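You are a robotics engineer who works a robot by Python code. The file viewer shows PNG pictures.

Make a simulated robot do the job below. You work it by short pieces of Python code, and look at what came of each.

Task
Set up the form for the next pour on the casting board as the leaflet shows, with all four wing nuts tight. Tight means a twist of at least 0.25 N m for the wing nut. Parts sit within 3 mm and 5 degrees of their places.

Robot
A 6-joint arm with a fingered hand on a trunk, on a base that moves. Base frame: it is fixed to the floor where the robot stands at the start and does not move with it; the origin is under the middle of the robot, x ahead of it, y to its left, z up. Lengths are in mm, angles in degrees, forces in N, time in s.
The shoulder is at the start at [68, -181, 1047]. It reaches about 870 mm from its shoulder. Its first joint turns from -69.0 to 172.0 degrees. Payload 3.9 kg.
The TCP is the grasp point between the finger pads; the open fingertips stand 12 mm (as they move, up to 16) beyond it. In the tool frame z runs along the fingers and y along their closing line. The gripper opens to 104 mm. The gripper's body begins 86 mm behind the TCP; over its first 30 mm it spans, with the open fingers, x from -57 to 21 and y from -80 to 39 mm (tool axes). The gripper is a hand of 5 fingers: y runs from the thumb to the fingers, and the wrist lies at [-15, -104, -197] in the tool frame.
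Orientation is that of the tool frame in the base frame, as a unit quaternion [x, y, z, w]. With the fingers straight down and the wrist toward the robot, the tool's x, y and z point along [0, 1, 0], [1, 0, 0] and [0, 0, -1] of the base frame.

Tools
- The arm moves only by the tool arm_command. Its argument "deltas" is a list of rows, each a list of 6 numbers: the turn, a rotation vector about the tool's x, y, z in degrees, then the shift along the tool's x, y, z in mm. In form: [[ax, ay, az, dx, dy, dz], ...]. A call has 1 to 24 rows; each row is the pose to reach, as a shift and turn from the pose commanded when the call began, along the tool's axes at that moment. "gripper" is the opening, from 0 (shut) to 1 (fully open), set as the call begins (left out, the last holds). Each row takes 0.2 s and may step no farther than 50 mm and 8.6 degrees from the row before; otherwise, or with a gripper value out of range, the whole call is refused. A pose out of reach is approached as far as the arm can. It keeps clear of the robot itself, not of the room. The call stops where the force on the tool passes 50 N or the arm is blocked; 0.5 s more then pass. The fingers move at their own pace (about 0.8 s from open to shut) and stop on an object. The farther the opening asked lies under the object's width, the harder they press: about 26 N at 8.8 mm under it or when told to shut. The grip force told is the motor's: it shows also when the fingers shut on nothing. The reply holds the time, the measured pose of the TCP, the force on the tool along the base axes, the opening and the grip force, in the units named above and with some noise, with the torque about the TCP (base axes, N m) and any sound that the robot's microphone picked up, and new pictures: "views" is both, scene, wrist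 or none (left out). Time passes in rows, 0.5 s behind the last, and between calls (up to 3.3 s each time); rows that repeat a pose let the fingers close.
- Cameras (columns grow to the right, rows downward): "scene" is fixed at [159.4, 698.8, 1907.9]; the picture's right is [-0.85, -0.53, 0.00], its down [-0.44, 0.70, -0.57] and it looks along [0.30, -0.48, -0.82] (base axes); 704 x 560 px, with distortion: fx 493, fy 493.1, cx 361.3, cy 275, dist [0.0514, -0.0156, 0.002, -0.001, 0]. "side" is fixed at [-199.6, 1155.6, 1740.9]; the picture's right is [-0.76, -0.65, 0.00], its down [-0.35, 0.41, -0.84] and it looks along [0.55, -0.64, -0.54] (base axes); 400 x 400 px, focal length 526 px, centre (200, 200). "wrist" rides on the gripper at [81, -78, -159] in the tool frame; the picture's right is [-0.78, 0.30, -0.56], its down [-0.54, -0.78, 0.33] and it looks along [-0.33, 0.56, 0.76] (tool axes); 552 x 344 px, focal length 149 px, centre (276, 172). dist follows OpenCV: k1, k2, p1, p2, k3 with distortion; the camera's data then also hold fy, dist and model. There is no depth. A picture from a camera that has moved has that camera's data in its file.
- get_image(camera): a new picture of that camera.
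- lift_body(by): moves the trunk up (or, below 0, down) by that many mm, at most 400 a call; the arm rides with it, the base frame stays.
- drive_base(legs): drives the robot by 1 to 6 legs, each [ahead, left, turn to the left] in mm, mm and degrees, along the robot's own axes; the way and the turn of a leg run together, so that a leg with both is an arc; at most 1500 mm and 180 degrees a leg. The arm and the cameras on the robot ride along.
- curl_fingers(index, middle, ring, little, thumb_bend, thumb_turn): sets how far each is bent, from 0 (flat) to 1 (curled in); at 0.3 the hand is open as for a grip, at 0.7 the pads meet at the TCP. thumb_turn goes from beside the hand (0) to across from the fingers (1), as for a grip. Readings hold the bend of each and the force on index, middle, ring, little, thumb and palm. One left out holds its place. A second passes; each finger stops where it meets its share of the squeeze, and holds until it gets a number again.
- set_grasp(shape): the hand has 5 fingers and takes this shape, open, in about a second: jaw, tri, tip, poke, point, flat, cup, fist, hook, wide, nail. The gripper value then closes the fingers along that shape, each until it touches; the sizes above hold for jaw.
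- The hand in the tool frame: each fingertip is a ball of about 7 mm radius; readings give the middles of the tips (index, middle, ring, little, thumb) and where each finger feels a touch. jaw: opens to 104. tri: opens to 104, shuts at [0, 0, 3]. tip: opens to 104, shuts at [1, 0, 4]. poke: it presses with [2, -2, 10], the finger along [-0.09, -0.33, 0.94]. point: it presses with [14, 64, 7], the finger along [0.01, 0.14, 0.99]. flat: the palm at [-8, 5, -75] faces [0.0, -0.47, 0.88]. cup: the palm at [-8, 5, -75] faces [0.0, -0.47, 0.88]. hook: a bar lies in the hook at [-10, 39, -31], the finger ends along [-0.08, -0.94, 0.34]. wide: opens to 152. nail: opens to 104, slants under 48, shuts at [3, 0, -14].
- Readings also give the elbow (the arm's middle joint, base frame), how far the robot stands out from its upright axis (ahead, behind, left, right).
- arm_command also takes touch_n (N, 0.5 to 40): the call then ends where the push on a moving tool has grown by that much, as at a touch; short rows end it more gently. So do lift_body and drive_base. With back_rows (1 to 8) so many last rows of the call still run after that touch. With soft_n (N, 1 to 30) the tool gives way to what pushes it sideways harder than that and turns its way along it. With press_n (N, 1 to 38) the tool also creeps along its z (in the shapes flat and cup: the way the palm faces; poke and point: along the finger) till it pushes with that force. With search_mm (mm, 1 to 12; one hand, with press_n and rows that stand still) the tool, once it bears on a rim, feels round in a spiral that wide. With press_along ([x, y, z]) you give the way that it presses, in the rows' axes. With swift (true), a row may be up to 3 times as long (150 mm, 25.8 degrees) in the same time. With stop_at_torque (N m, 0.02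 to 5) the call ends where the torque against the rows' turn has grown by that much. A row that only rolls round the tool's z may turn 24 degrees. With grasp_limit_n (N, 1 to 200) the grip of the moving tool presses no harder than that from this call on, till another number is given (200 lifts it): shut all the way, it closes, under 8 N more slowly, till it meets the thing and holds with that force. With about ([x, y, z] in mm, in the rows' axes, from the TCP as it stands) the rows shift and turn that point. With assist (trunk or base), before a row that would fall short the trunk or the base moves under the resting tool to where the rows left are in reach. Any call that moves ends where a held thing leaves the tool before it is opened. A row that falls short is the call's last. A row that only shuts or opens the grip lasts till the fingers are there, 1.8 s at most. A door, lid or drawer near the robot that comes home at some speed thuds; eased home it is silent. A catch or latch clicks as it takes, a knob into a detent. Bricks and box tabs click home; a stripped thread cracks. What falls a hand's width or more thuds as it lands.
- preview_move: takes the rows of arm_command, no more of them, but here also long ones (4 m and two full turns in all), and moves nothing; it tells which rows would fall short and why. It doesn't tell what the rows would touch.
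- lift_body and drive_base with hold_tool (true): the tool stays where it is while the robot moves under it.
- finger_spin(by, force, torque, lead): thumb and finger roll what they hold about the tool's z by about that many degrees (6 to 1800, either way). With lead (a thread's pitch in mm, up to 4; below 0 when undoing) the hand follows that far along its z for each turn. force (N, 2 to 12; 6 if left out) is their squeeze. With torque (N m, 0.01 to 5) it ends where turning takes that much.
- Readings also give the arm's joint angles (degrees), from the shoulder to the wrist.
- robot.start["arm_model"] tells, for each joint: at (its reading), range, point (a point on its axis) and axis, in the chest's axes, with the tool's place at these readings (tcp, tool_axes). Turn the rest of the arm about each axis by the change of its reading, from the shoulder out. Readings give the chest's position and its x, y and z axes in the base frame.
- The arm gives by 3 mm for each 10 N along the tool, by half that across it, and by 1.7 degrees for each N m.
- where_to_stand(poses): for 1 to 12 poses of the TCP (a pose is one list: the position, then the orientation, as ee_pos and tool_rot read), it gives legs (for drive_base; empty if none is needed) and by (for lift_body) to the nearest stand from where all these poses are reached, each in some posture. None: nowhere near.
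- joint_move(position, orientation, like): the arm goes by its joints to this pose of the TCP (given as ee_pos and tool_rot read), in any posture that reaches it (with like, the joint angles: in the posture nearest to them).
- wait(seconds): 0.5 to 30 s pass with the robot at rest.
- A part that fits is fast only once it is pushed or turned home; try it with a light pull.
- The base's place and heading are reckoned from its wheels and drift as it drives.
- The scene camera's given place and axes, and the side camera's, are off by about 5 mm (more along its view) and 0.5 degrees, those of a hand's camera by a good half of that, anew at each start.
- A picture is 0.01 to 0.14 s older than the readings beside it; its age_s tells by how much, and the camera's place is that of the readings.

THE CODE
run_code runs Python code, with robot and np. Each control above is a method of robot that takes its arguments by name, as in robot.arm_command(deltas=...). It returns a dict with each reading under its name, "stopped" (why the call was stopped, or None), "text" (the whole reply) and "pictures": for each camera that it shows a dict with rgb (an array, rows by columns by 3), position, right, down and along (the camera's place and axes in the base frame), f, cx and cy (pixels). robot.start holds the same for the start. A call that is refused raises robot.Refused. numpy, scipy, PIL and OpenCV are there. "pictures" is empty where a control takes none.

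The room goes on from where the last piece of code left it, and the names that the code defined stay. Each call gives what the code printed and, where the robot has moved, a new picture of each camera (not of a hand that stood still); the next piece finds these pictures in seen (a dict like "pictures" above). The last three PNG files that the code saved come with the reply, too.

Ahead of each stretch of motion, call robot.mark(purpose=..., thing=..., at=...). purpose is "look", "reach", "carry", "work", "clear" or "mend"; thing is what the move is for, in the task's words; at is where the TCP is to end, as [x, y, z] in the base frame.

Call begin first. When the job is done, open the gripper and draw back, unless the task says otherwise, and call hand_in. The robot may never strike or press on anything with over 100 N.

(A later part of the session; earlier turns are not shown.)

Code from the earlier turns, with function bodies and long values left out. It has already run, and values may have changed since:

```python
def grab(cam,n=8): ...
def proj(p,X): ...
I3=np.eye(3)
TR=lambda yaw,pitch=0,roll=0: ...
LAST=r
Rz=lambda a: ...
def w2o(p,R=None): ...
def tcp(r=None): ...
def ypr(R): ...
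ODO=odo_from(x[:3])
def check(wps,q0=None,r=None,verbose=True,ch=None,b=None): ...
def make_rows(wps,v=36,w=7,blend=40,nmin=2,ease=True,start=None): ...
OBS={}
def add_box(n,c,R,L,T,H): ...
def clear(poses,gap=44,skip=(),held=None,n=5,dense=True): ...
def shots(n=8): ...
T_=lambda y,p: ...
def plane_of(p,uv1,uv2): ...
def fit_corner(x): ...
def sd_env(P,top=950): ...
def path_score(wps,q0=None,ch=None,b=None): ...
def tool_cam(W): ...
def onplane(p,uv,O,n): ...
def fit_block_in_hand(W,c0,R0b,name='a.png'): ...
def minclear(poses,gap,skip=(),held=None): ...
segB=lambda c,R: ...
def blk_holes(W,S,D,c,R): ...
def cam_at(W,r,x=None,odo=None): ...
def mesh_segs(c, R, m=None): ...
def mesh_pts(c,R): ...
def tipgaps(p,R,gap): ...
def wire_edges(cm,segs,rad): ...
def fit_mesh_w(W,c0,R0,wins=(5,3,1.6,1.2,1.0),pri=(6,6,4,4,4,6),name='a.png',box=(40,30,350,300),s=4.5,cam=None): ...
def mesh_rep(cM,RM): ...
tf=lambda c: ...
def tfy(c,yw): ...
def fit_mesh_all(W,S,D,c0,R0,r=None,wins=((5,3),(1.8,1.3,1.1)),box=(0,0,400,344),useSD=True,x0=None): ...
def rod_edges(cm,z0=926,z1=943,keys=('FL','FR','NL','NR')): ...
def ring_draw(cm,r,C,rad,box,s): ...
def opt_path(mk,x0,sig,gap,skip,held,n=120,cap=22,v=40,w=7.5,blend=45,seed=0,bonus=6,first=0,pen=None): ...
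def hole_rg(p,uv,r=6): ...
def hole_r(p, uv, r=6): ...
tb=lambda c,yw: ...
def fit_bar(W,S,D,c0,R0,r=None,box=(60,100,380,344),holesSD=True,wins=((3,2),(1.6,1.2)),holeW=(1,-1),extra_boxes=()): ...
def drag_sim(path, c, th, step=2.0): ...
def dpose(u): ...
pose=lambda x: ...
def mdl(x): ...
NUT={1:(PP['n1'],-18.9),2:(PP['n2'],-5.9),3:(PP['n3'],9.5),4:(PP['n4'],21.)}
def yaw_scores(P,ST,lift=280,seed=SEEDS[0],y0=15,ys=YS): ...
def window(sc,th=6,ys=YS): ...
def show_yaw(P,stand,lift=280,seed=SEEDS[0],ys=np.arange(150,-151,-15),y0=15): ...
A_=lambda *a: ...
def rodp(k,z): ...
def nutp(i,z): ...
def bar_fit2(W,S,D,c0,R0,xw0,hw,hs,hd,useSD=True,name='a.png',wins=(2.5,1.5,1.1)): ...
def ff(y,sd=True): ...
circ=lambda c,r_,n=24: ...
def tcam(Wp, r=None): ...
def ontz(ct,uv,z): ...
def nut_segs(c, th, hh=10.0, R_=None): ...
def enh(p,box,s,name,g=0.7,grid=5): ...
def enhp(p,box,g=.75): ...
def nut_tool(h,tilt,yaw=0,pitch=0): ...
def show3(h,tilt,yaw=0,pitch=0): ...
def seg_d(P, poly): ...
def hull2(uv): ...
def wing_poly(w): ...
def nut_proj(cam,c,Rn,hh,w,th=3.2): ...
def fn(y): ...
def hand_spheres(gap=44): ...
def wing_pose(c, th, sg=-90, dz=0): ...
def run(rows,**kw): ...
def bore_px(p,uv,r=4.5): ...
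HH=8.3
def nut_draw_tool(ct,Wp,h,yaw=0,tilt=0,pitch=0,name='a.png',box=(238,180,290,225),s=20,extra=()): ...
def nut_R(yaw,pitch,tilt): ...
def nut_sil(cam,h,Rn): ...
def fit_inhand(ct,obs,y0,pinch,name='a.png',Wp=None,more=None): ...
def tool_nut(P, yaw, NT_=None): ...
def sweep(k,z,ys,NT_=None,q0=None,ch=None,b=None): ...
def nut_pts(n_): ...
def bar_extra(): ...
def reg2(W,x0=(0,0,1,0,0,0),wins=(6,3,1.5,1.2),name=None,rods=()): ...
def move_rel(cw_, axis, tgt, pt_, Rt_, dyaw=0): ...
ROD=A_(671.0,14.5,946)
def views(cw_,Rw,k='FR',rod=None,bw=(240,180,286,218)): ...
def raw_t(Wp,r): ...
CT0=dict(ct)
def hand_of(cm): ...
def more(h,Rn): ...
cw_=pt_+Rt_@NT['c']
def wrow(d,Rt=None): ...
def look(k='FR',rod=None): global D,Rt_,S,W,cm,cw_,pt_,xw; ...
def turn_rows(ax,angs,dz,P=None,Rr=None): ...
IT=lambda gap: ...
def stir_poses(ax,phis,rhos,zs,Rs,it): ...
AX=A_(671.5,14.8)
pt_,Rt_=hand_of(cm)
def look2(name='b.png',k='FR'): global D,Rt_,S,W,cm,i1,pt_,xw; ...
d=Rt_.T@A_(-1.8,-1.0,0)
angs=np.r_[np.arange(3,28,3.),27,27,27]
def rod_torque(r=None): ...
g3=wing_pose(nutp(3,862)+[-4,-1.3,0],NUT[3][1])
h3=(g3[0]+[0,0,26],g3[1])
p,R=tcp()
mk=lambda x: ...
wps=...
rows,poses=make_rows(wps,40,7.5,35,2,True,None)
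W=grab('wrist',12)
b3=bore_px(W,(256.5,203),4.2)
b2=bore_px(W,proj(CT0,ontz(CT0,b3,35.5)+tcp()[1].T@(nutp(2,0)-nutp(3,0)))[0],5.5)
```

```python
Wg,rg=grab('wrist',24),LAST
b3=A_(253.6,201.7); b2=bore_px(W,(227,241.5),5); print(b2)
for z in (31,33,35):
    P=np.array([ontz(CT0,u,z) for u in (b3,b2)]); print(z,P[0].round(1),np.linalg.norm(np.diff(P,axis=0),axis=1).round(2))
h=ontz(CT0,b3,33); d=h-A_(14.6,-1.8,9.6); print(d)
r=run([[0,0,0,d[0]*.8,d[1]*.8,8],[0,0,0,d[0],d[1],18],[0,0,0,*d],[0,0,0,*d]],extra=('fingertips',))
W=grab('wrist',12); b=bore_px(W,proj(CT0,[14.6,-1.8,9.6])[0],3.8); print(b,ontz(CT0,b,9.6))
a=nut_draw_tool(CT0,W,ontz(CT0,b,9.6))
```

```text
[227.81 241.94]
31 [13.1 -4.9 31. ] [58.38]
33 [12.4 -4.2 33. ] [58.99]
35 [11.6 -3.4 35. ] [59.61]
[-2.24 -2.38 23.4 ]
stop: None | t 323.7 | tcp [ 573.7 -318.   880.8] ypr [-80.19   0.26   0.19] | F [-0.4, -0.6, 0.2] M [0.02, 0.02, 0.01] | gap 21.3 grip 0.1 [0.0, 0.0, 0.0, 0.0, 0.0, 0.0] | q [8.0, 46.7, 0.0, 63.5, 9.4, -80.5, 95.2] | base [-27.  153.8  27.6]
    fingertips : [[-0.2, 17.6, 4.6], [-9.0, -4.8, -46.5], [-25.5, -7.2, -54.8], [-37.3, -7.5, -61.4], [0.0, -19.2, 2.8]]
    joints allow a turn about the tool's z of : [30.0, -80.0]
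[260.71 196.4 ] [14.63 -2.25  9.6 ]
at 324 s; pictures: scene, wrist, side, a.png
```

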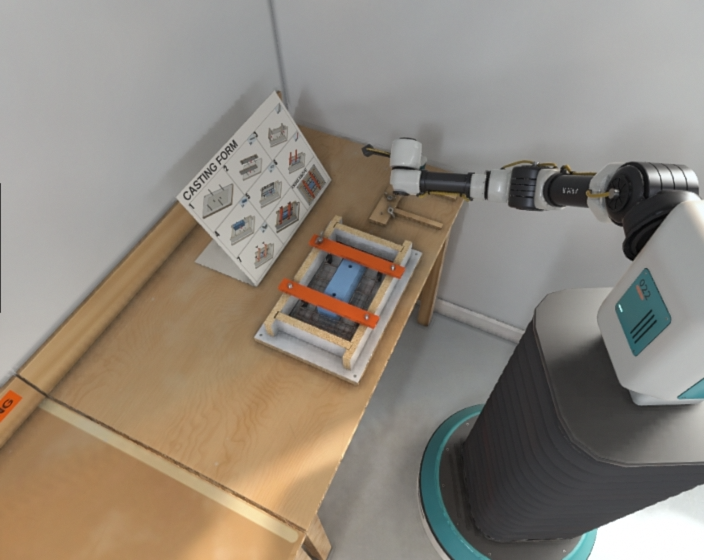

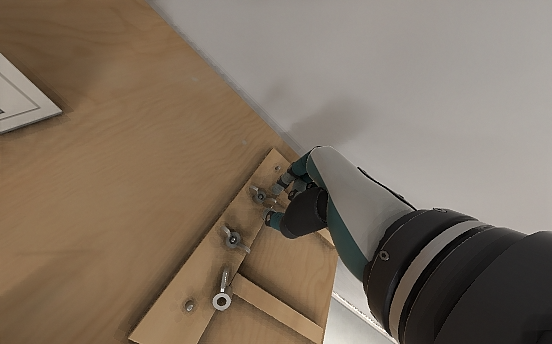

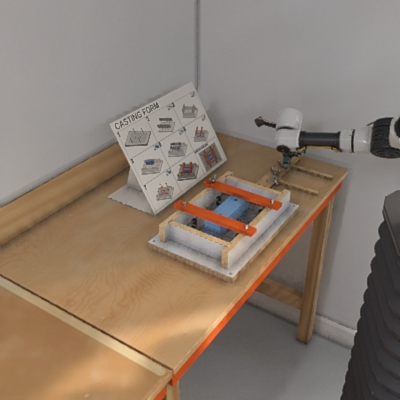

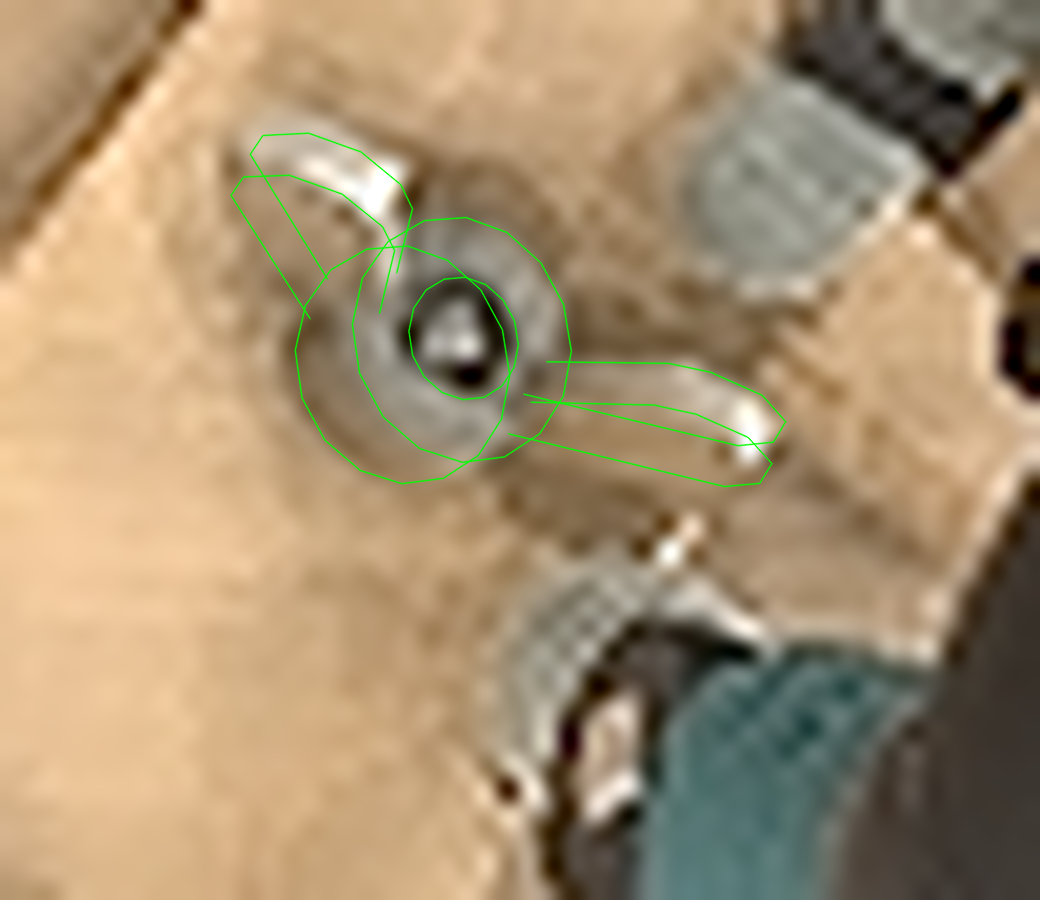

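```python
Wh,rh=grab('wrist',24),LAST
r=run([[0,0,0,-.3,-.3,.6]]*5,gripper=0,grasp_limit_n=7,extra=('fingertips','bend'))
ff_=r['finger forces']; assert min(ff_[0],ff_[4])>3.5
robot.mark(purpose='carry',thing='wing nut 3',at=w2o(rodp('FL',958)).tolist())
r=run([[0,0,0,0,0,-z] for z in (1.5,6,12,18)],extra=('fingertips',))
W,S,D=shots(20); a=enh(W,(245,183,287,217),24,'a.png')
```

```text
stop: None | t 326.3 | tcp [ 572.5 -317.4  880.7] ypr [-80.19   0.26   0.19] | F [1.7, -1.4, 0.5] M [-0.07, -0.01, -0.02] | gap 1.3 grip 6.9 [6.4, 0.1, 0.0, 0.0, 5.9, 0.0] | q [8.1, 46.5, 0.0, 63.4, 9.2, -80.4, 95.3] | base [-27.  153.8  27.6]
    mean force : [0.04, -0.44, -0.06]
    bend : [0.7, 1.0, 1.0, 1.0, 0.69, 1.0]
    fingertips : [[1.6, 4.4, 5.1], [-8.1, -3.4, -58.1], [-24.8, -7.2, -64.5], [-37.0, -6.2, -69.9], [0.4, -9.2, 3.5]]
    touch : [[1.4, 0.2, 4.0], None, None, None, [-0.1, -3.1, 3.0]]
    joints allow a turn about the tool's z of : [30.0, -80.0]
stop: None | t 328.0 | tcp [ 574.3 -316.8  898.2] ypr [-80.19   0.26   0.19] | F [0.1, -0.1, 0.8] M [0.03, -0.01, 0.01] | gap 1.3 grip 6.9 [6.1, 0.0, 0.0, 0.1, 6.1, 0.0] | q [6.6, 48.7, 0.0, 67.2, 11.6, -83.2, 95.8] | base [-27.  153.8  27.6]
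    fingertips : [[1.6, 4.4, 5.1], [-7.7, -1.9, -57.8], [-24.7, -3.7, -65.7], [-36.7, -4.7, -69.5], [0.4, -9.2, 3.5]]
    touch : [[1.4, 0.1, 3.9], None, None, None, [-0.2, -2.5, 2.9]]
    joints allow a turn about the tool's z of : [40.0, -70.0]
at 328 s; pictures: scene, wrist, side, a.png
```

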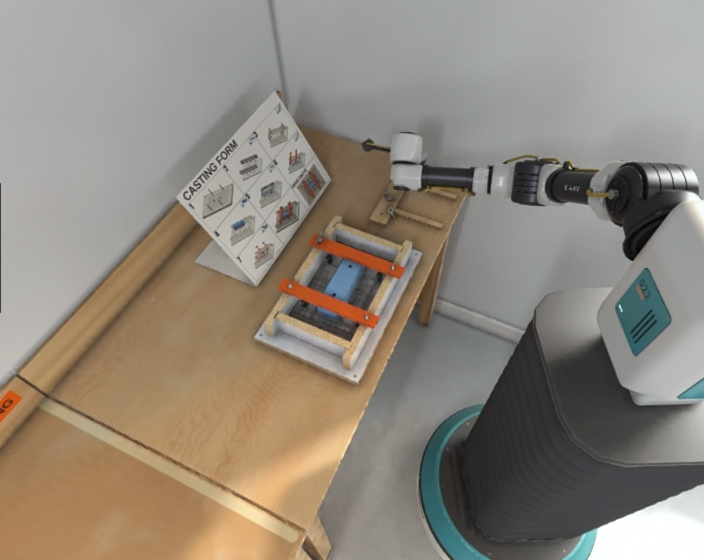

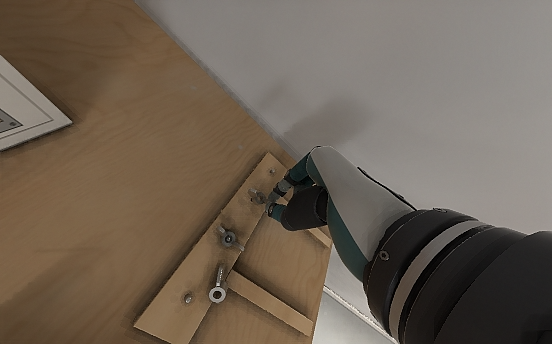

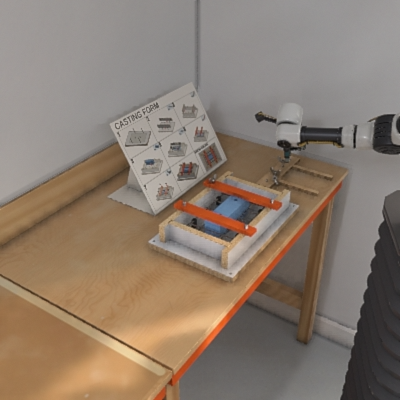

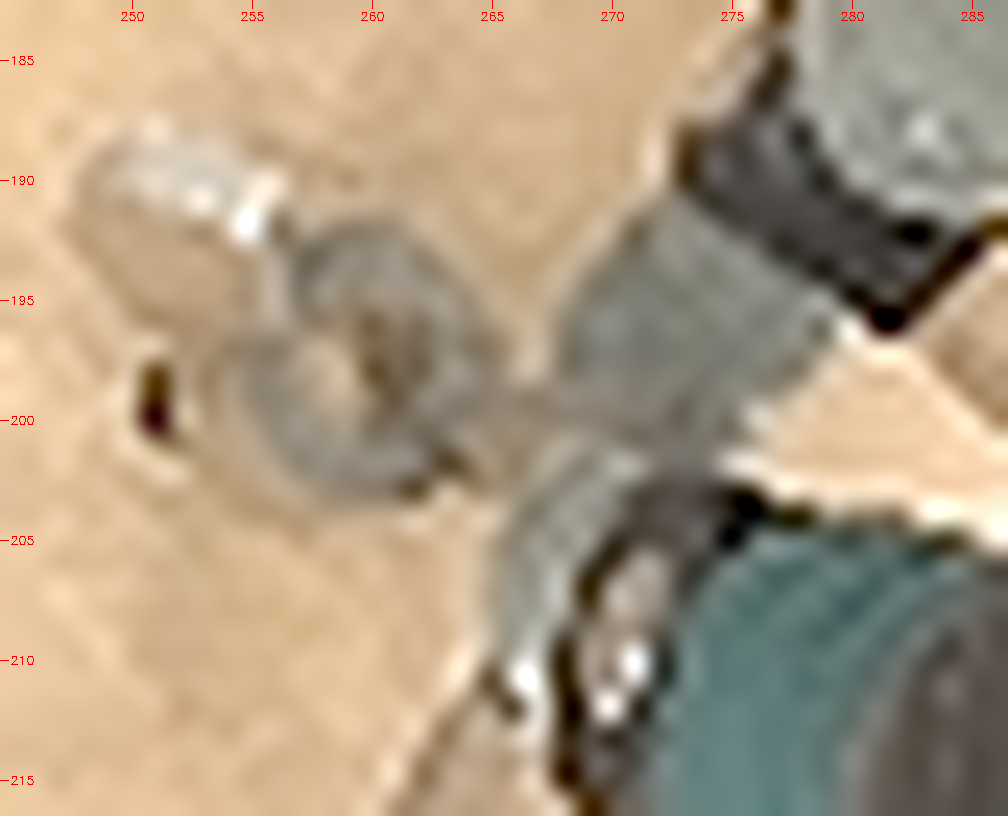

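```python
obs=dict(bore=[(257.2,197.3),(259.8,194.5),(262.5,197.4),(260,200.3)],top=[(254.7,198),(257,202.2),(260.3,203.3),(259.7,191.6),(263.2,193.6),(265,197.7)],
  A=[(256.3,191),(254,188.7),(251,187.3),(248.6,188.4),(247.2,191.3),(249,194.8)],B=[(266.5,198.4),(270.5,198.8),(273.5,199.6)])
def more(h,Rn): return [(h[2]-10.3)/1.]
y=fit_inhand(CT0,obs,[14,-3,10,-3,0,4],A_(.7,-1.4,3.6),more=more)
Rn=nut_R(*y[3:]); NT=dict(c=y[:3]-Rn[:,2]*HH,R=Rn); HN=nut_pts(NT); OBS.pop('n3',None)
p,R=tcp(); YR=-8; hv=tool_nut(rodp('FL',954)-[2.5,.8,0],YR)
mk=lambda x:[(p+[x[0],x[1],x[2]],TR(-80+x[3])),(A_(x[4],x[5],x[6]),TR(x[7])),(hv[0]+[x[8],x[9],x[10]],tool_nut(rodp('FL',955),YR+x[11])[1]),hv]
wps=opt_path(mk,[12,30,60,5,650,-70,995,-45,-5,-30,22,-4],[8,8,8,3,15,20,6,8,4,5,4,3],3,('rodFL',),HN,n=80,v=40,w=7.5,blend=35,first=2,cap=20)
rows,poses=make_rows(wps,40,7.5,35,2,True,None); print(np.array([np.r_[p_,ypr(R_)] for p_,R_ in poses]).round(0)); q=check([tcp()]+poses); clear([tcp()]+poses,3,(),HN)
NT0=dict(c=A_(0,0,18),R=np.diag([1,-1,-1.])); sweep('FL',933.5,list(range(105,-91,-15)),NT0)
```

```text
hub top [14.7 -3.5 11.3] yaw,pitch,tilt [-2.6 -2.3  0.8] sd [0.4 0.4 0.8 1.2 2.1 1.7] res [ 0.8  0.   0.2  0.7  1.5  1.1  0.9  0.2  0.4  0.3  0.3  0.1  1.2  0.1  0.6  2.4  0.4  1.5  1.4 -2.  -0.9  0.7 -0.2  1. ] pinch [-14.4  -1.4  15.5]
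[ 12.  30.  60.   5. 650. -70. 995. -45.  -5. -30.  22.  -4.] (np.float64(21.5), (np.float64(20.306472532917383), 'nutFR'), 15)
[[ 578. -308.  917.  -79.    0.    0.]
 [ 586. -287.  948.  -75.    0.    0.]
 [ 596. -255.  964.  -71.    0.    0.]
 [ 606. -218.  970.  -66.    0.    0.]
 [ 617. -182.  976.  -61.    0.    0.]
 [ 628. -146.  982.  -56.    0.    0.]
 [ 638. -110.  988.  -51.    0.    0.]
 [ 648.  -73.  993.  -45.    0.   -0.]
 [ 653.  -36.  995.  -39.    0.   -0.]
 [ 656.    2.  995.  -33.    1.   -0.]
 [ 659.   40.  995.  -27.    1.   -0.]
 [ 662.   78.  995.  -21.    2.   -0.]
 [ 665.  116.  992.  -15.    2.   -1.]
 [ 668.  140.  980.  -12.    2.   -1.]
 [ 670.  149.  973.  -11.    2.   -1.]]
  check: joint margin 21, self 56 mm, room 97 mm, |q6| 74 end q [ 36.   5.  70. -16. -74.  37.]
  clear: [('rodFL', 8, 'held'), ('plank', 16, 'held'), ('nutFR', 20, 'held'), ('bar1', 21, 'held'), ('table', 28, 'held')]
105 [  73.   15.    6.   40.  -85. -101.] 43.7 [-9. 76. 80. 77.]
90 [ 72.  16.   6.  42. -74. -88.] 10.1 [-9. 77. 76. 66.]
75 [ 52.  17.  45.  42. -79. -61.] 0.0 [30. 67. 75. 71.]
60 [ 44.  16.  58.  36. -75. -42.] 0.0 [39. 55. 66. 67.]
45 [ 39.  14.  66.  26. -72. -24.] 0.0 [37. 45. 57. 64.]
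30 [ 37.  11.  69.  13. -69.  -7.] 0.0 [34. 37. 51. 61.]
15 [ 36.   8.  69.   0. -69.  10.] 0.0 [31. 32. 49. 61.]
0 [ 37.   4.  66. -13. -69.  27.] 0.0 [27. 28. 48. 61.]
-15 [ 39.   2.  61. -24. -72.  43.] 0.0 [25. 29. 50. 64.]
-30 [ 43.  -0.  53. -32. -76.  60.] 0.0 [23. 34. 53. 68.]
-45 [ 48.  -1.  42. -37. -80.  77.] 0.0 [22. 43. 59. 72.]
-60 [ 58.  -2.  24. -39. -82.  95.] 0.0 [ 9. 52. 74. 74.]
-75 [ 57.  -2.  27. -36. -93. 106.] 16.5 [12. 51. 74. 85.]
-90 [  58.   -2.   27.  -32. -102.  118.] 41.1 [12. 52. 78. 94.]
at 328 s; pictures: a.png
```

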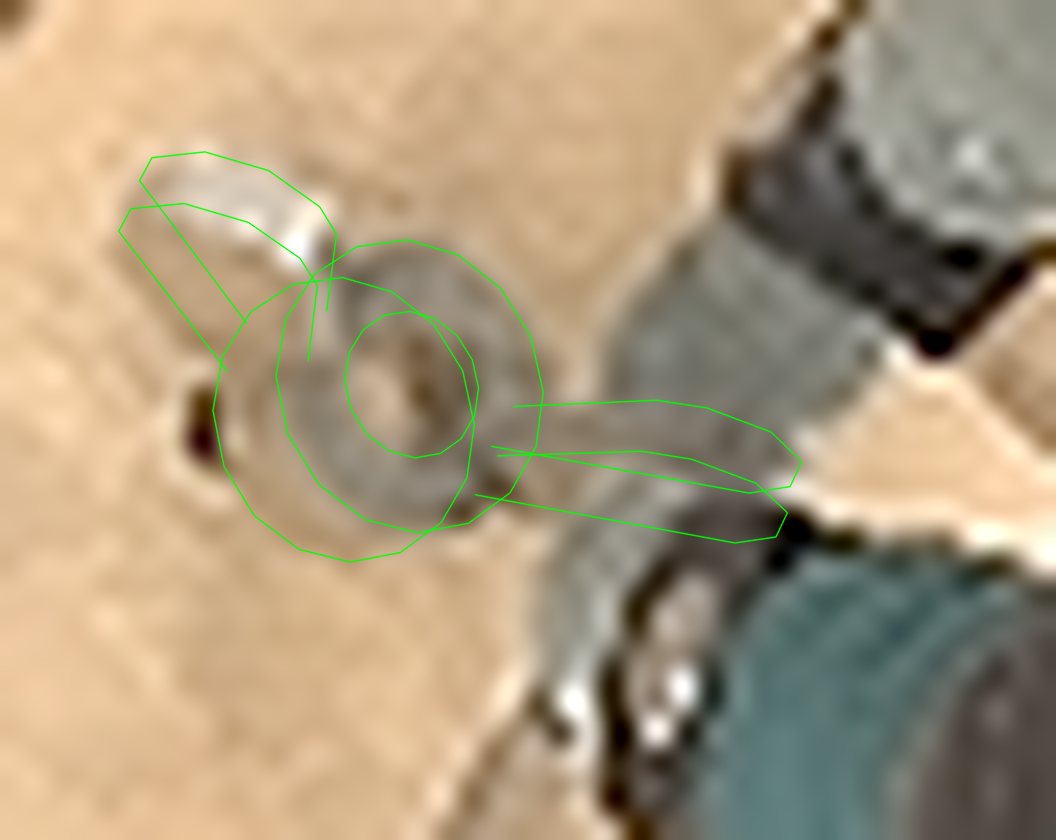

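```python
YR=-20; hv=tool_nut(rodp('FL',954)-[2.5,.8,0],YR)
wps=[(p+[12,30,60],TR(-75)),(A_(650,-70,995),TR(-50)),(hv[0]+[-5,-30,22],tool_nut(rodp('FL',955),YR-4)[1]),hv]
rows,poses=make_rows(wps,40,7.5,35,2,True,None); check([tcp()]+poses); clear([tcp()]+poses,3,(),HN)
r=run(rows+[rows[-1]],extra=('fingertips',))
xw=A_(2.5,.8,1,0,0,0); look('FL'); a=enh(W,(238,180,287,220),22,'b.png')
```

```text
check: joint margin 20, self 55 mm, room 97 mm, |q6| 77 end q [ 38.   2.  67. -25. -77.  49.]
  clear: [('rodFL', 8, 'held'), ('plank', 16, 'held'), ('nutFR', 20, 'held'), ('bar1', 21, 'held'), ('table', 28, 'held')]
stop: None | t 332.0 | tcp [667.4 149.  972.4] ypr [-22.82   2.31  -0.74] | F [-0.3, -0.2, 0.4] M [0.03, 0.01, 0.01] | gap 1.3 grip 7.1 [5.9, 0.1, 0.0, 0.0, 6.0, 0.0] | q [37.3, 2.5, 0.0, 67.3, -25.0, -77.7, 49.4] | base [-27.  153.8  27.6]
    fingertips : [[1.6, 4.4, 5.1], [-7.7, -1.9, -57.8], [-24.7, -3.7, -65.7], [-36.7, -4.7, -69.5], [0.4, -9.2, 3.5]]
    touch : [[1.3, 0.5, 4.0], None, None, None, [0.4, -2.9, 2.8]]
    joints allow a turn about the tool's z of : [50.0, -110.0]
reg [ 3.45  1.43  0.73 -0.23 -0.18  0.08]
hand [672.  150.2 974.2] nut bottom (if rigid) [674.8 165.3 955. ] axis [-0.01  0.01  1.  ]
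at 332 s; pictures: scene, wrist, side, a.png, b.png
```

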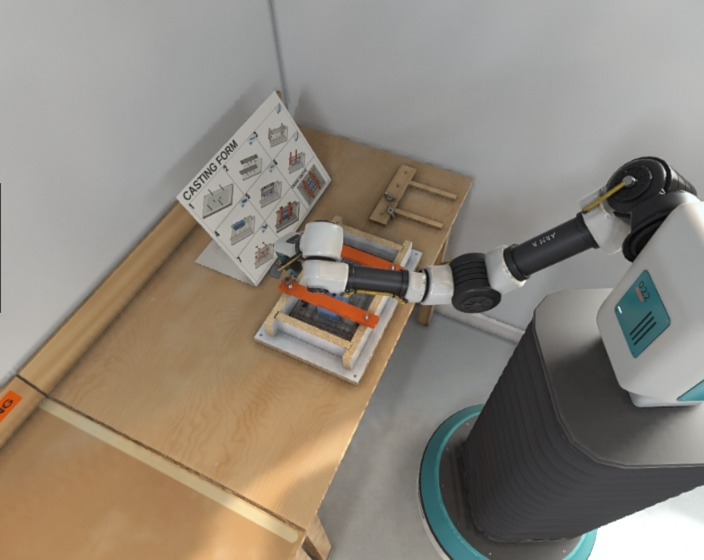

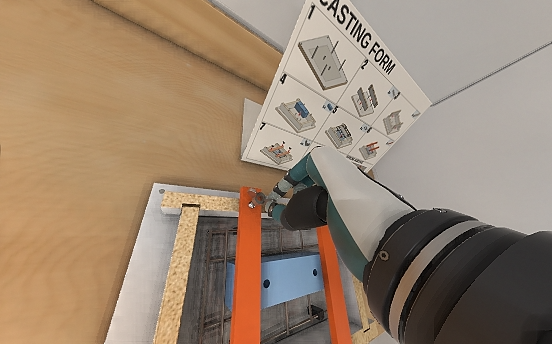

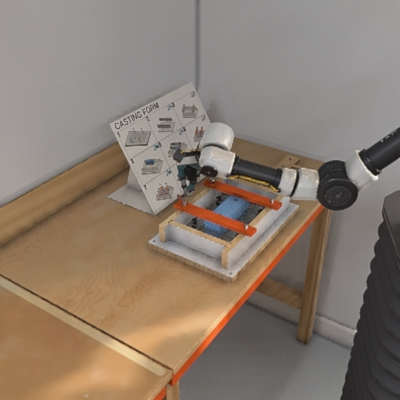

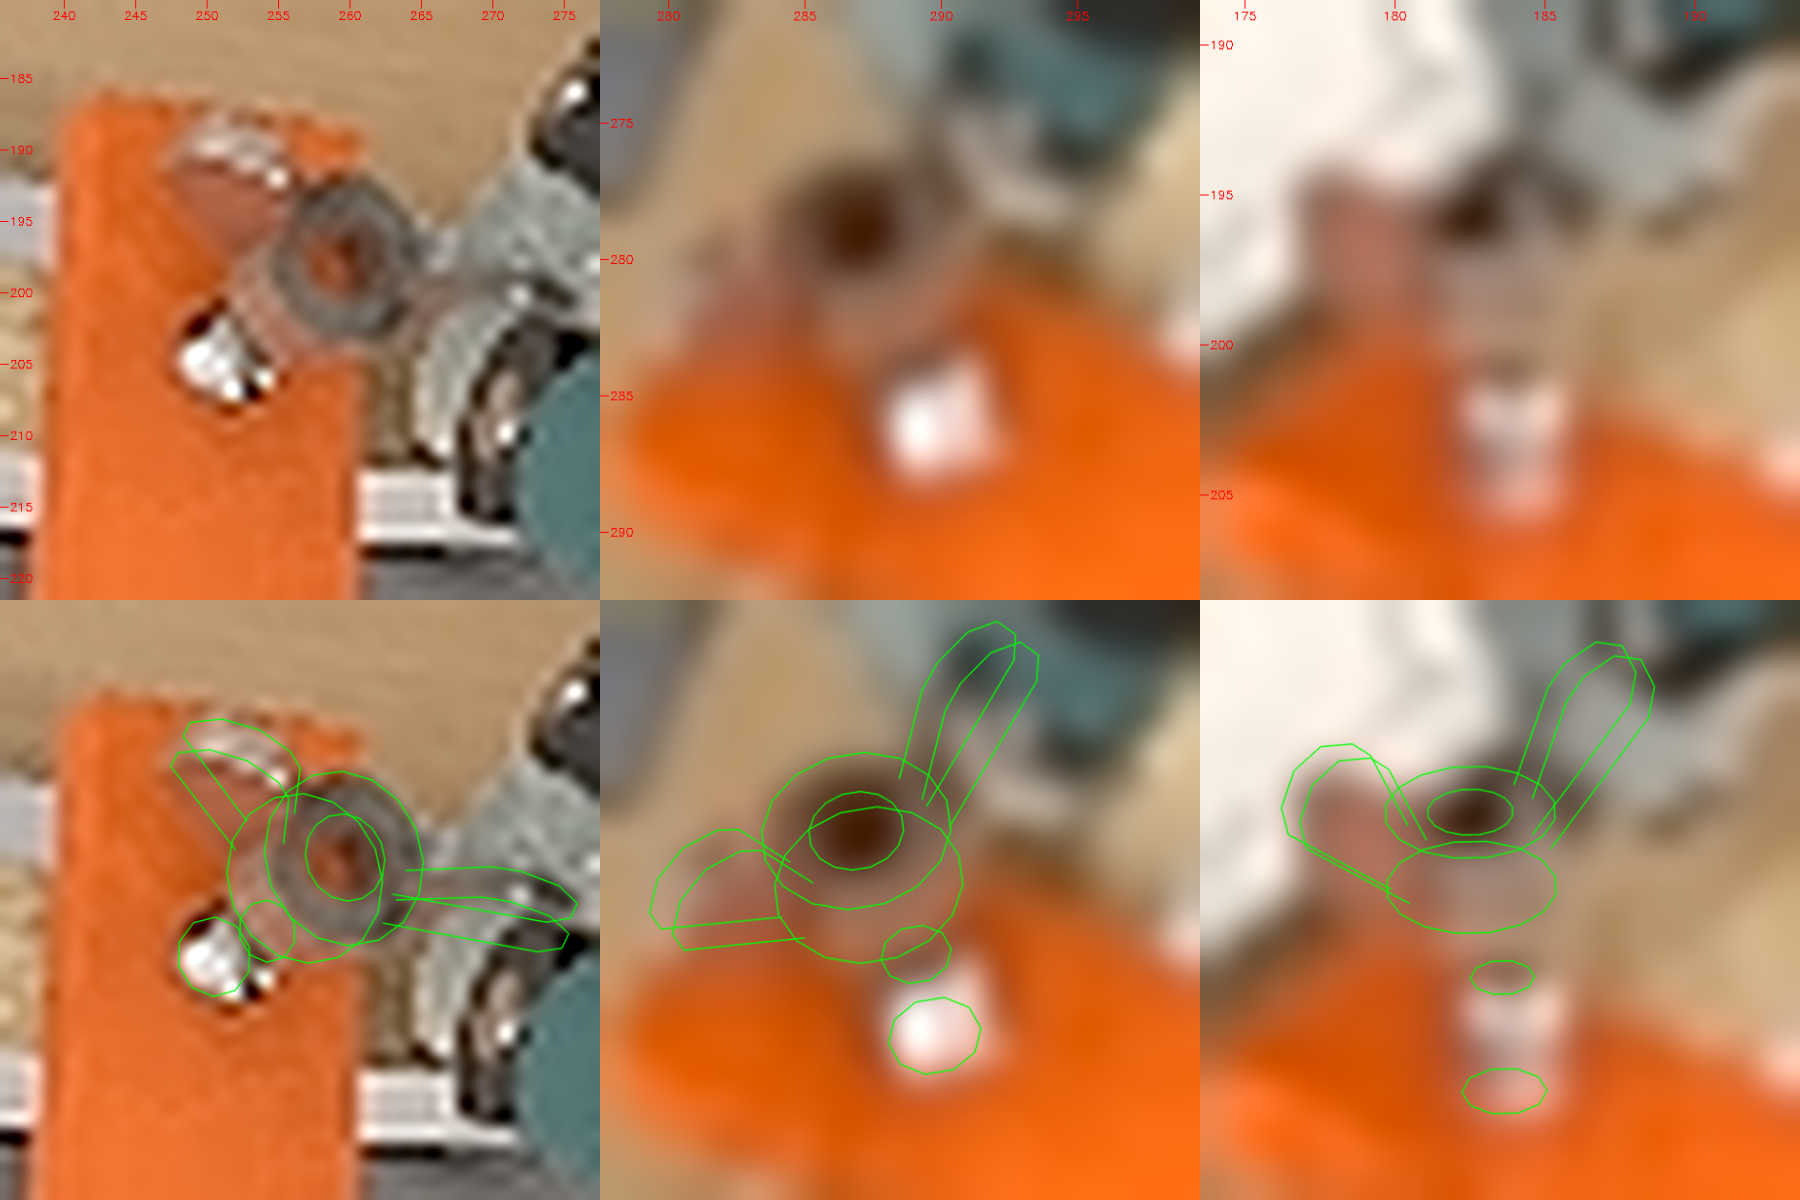

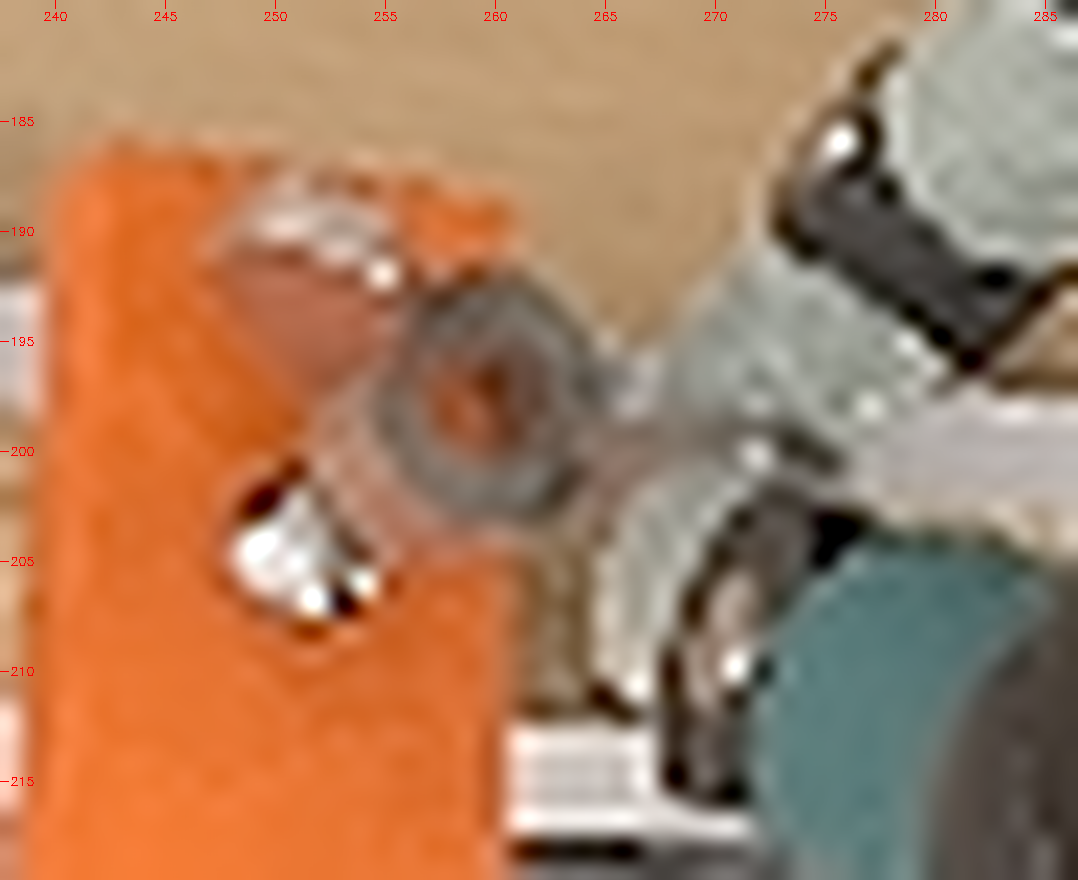

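```python
ROD=A_(670.8,164.5,946); AX=A_(671.2,164.8); d=ROD+[0,0,3]-cw_
r=run([wrow(d*[.8,.8,.5]),wrow(d),wrow(d)])
look('FL',ROD)
```

```text
stop: None | t 332.8 | tcp [663.4 147.8 966.5] ypr [-22.82   2.31  -0.74] | F [0.0, -0.4, -0.2] M [-0.01, 0.01, -0.03] | gap 1.3 grip 7.2 [6.0, 0.1, 0.1, 0.0, 6.0, 0.0] | q [36.2, 2.3, 0.0, 68.1, -25.2, -77.5, 49.6] | base [-27.  153.8  27.6]
    touch : [[0.5, 0.5, 4.4], None, None, None, [-0.2, -3.0, 2.7]]
    joints allow a turn about the tool's z of : [60.0, -110.0]
reg [ 3.7   0.79 -0.5  -0.22 -0.25  0.02]
hand [667.6 149.1 968.8] nut bottom (if rigid) [670.4 164.3 949.6] axis [-0.01  0.01  1.  ]
at 333 s; pictures: scene, wrist, side, a.png
```

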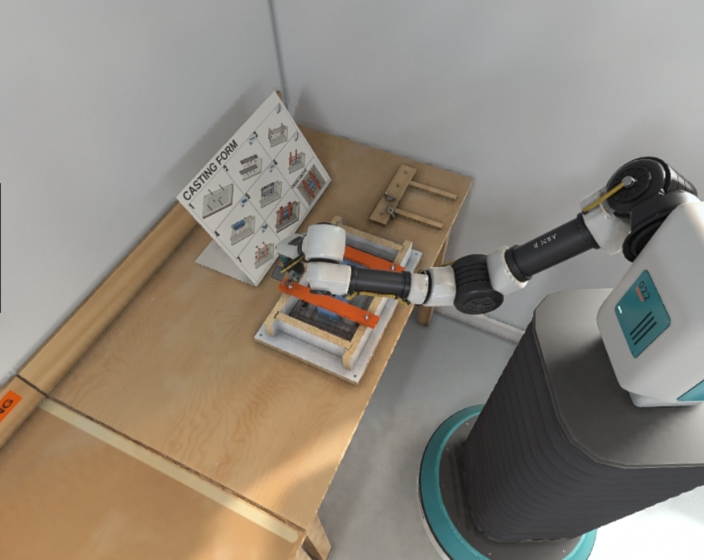

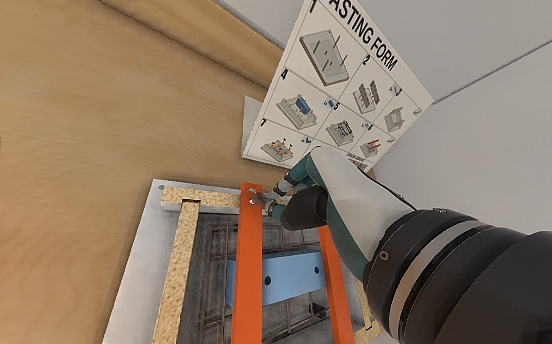

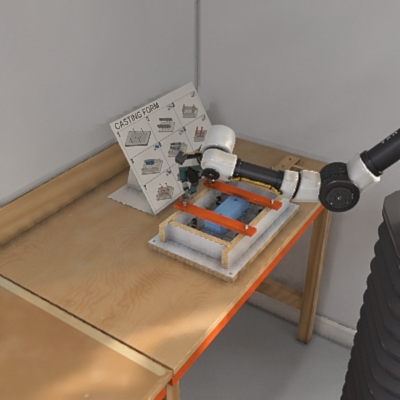

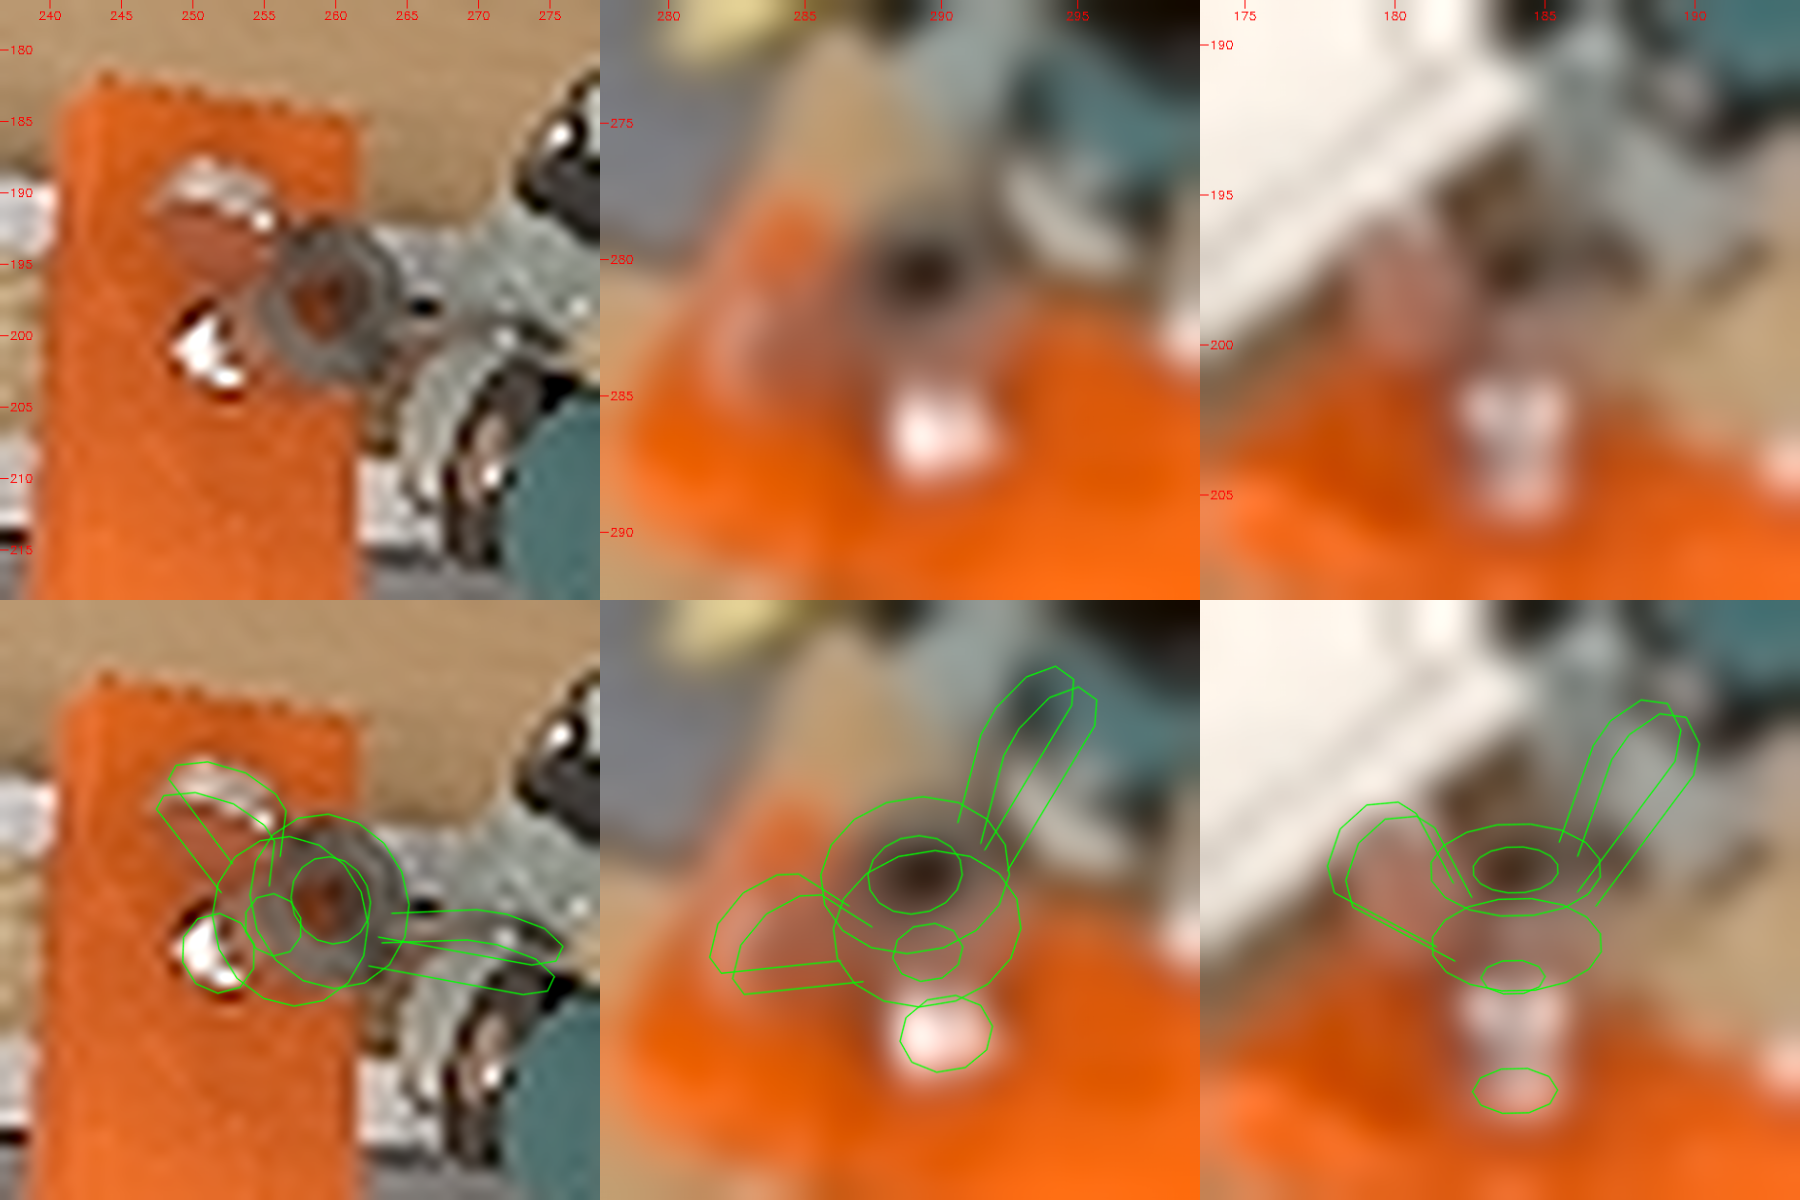

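```python
r=run([wrow([.3,.3,-z]) for z in (2,4,5.5,7,8.5,10,11.5,13,14)],touch_n=2.0,ok=True,extra=('fingertips',))
look('FL',ROD)
```

```text
stop: stopped in row 8: the force on the tool changed by as much as was asked; the commanded pose now lies on the row's line, as far along as the tool got | t 334.8 | tcp [665.7 148.6 958.4] ypr [-22.82   2.31  -0.74] | F [0.7, 0.1, 1.1] M [-0.02, 0.0, -0.01] | gap 1.4 grip 6.3 [6.3, 0.0, 0.0, 0.0, 6.4, 0.0] | q [36.0, 2.2, 0.0, 66.9, -25.3, -76.2, 50.3] | base [-27.  153.8  27.6]
    fingertips : [[1.6, 4.4, 5.1], [-7.7, -1.9, -57.8], [-24.7, -3.7, -65.7], [-36.7, -4.7, -69.5], [0.9, -8.6, 2.9]]
    touch : [[0.4, 0.5, 3.5], None, None, None, [1.5, -2.9, 1.9]]
    joints allow a turn about the tool's z of : [50.0, -110.0]
    stopped in row 8 : the force on the tool changed by as much as was asked; the commanded pose now lies on the row's line, as far along as the tool got
reg [ 3.07  0.97  1.44 -0.23 -0.07  0.07]
hand [668.1 150.3 959.8] nut bottom (if rigid) [670.9 165.5 940.7] axis [-0.01  0.    1.  ]
at 335 s; pictures: scene, wrist, side, a.png
```

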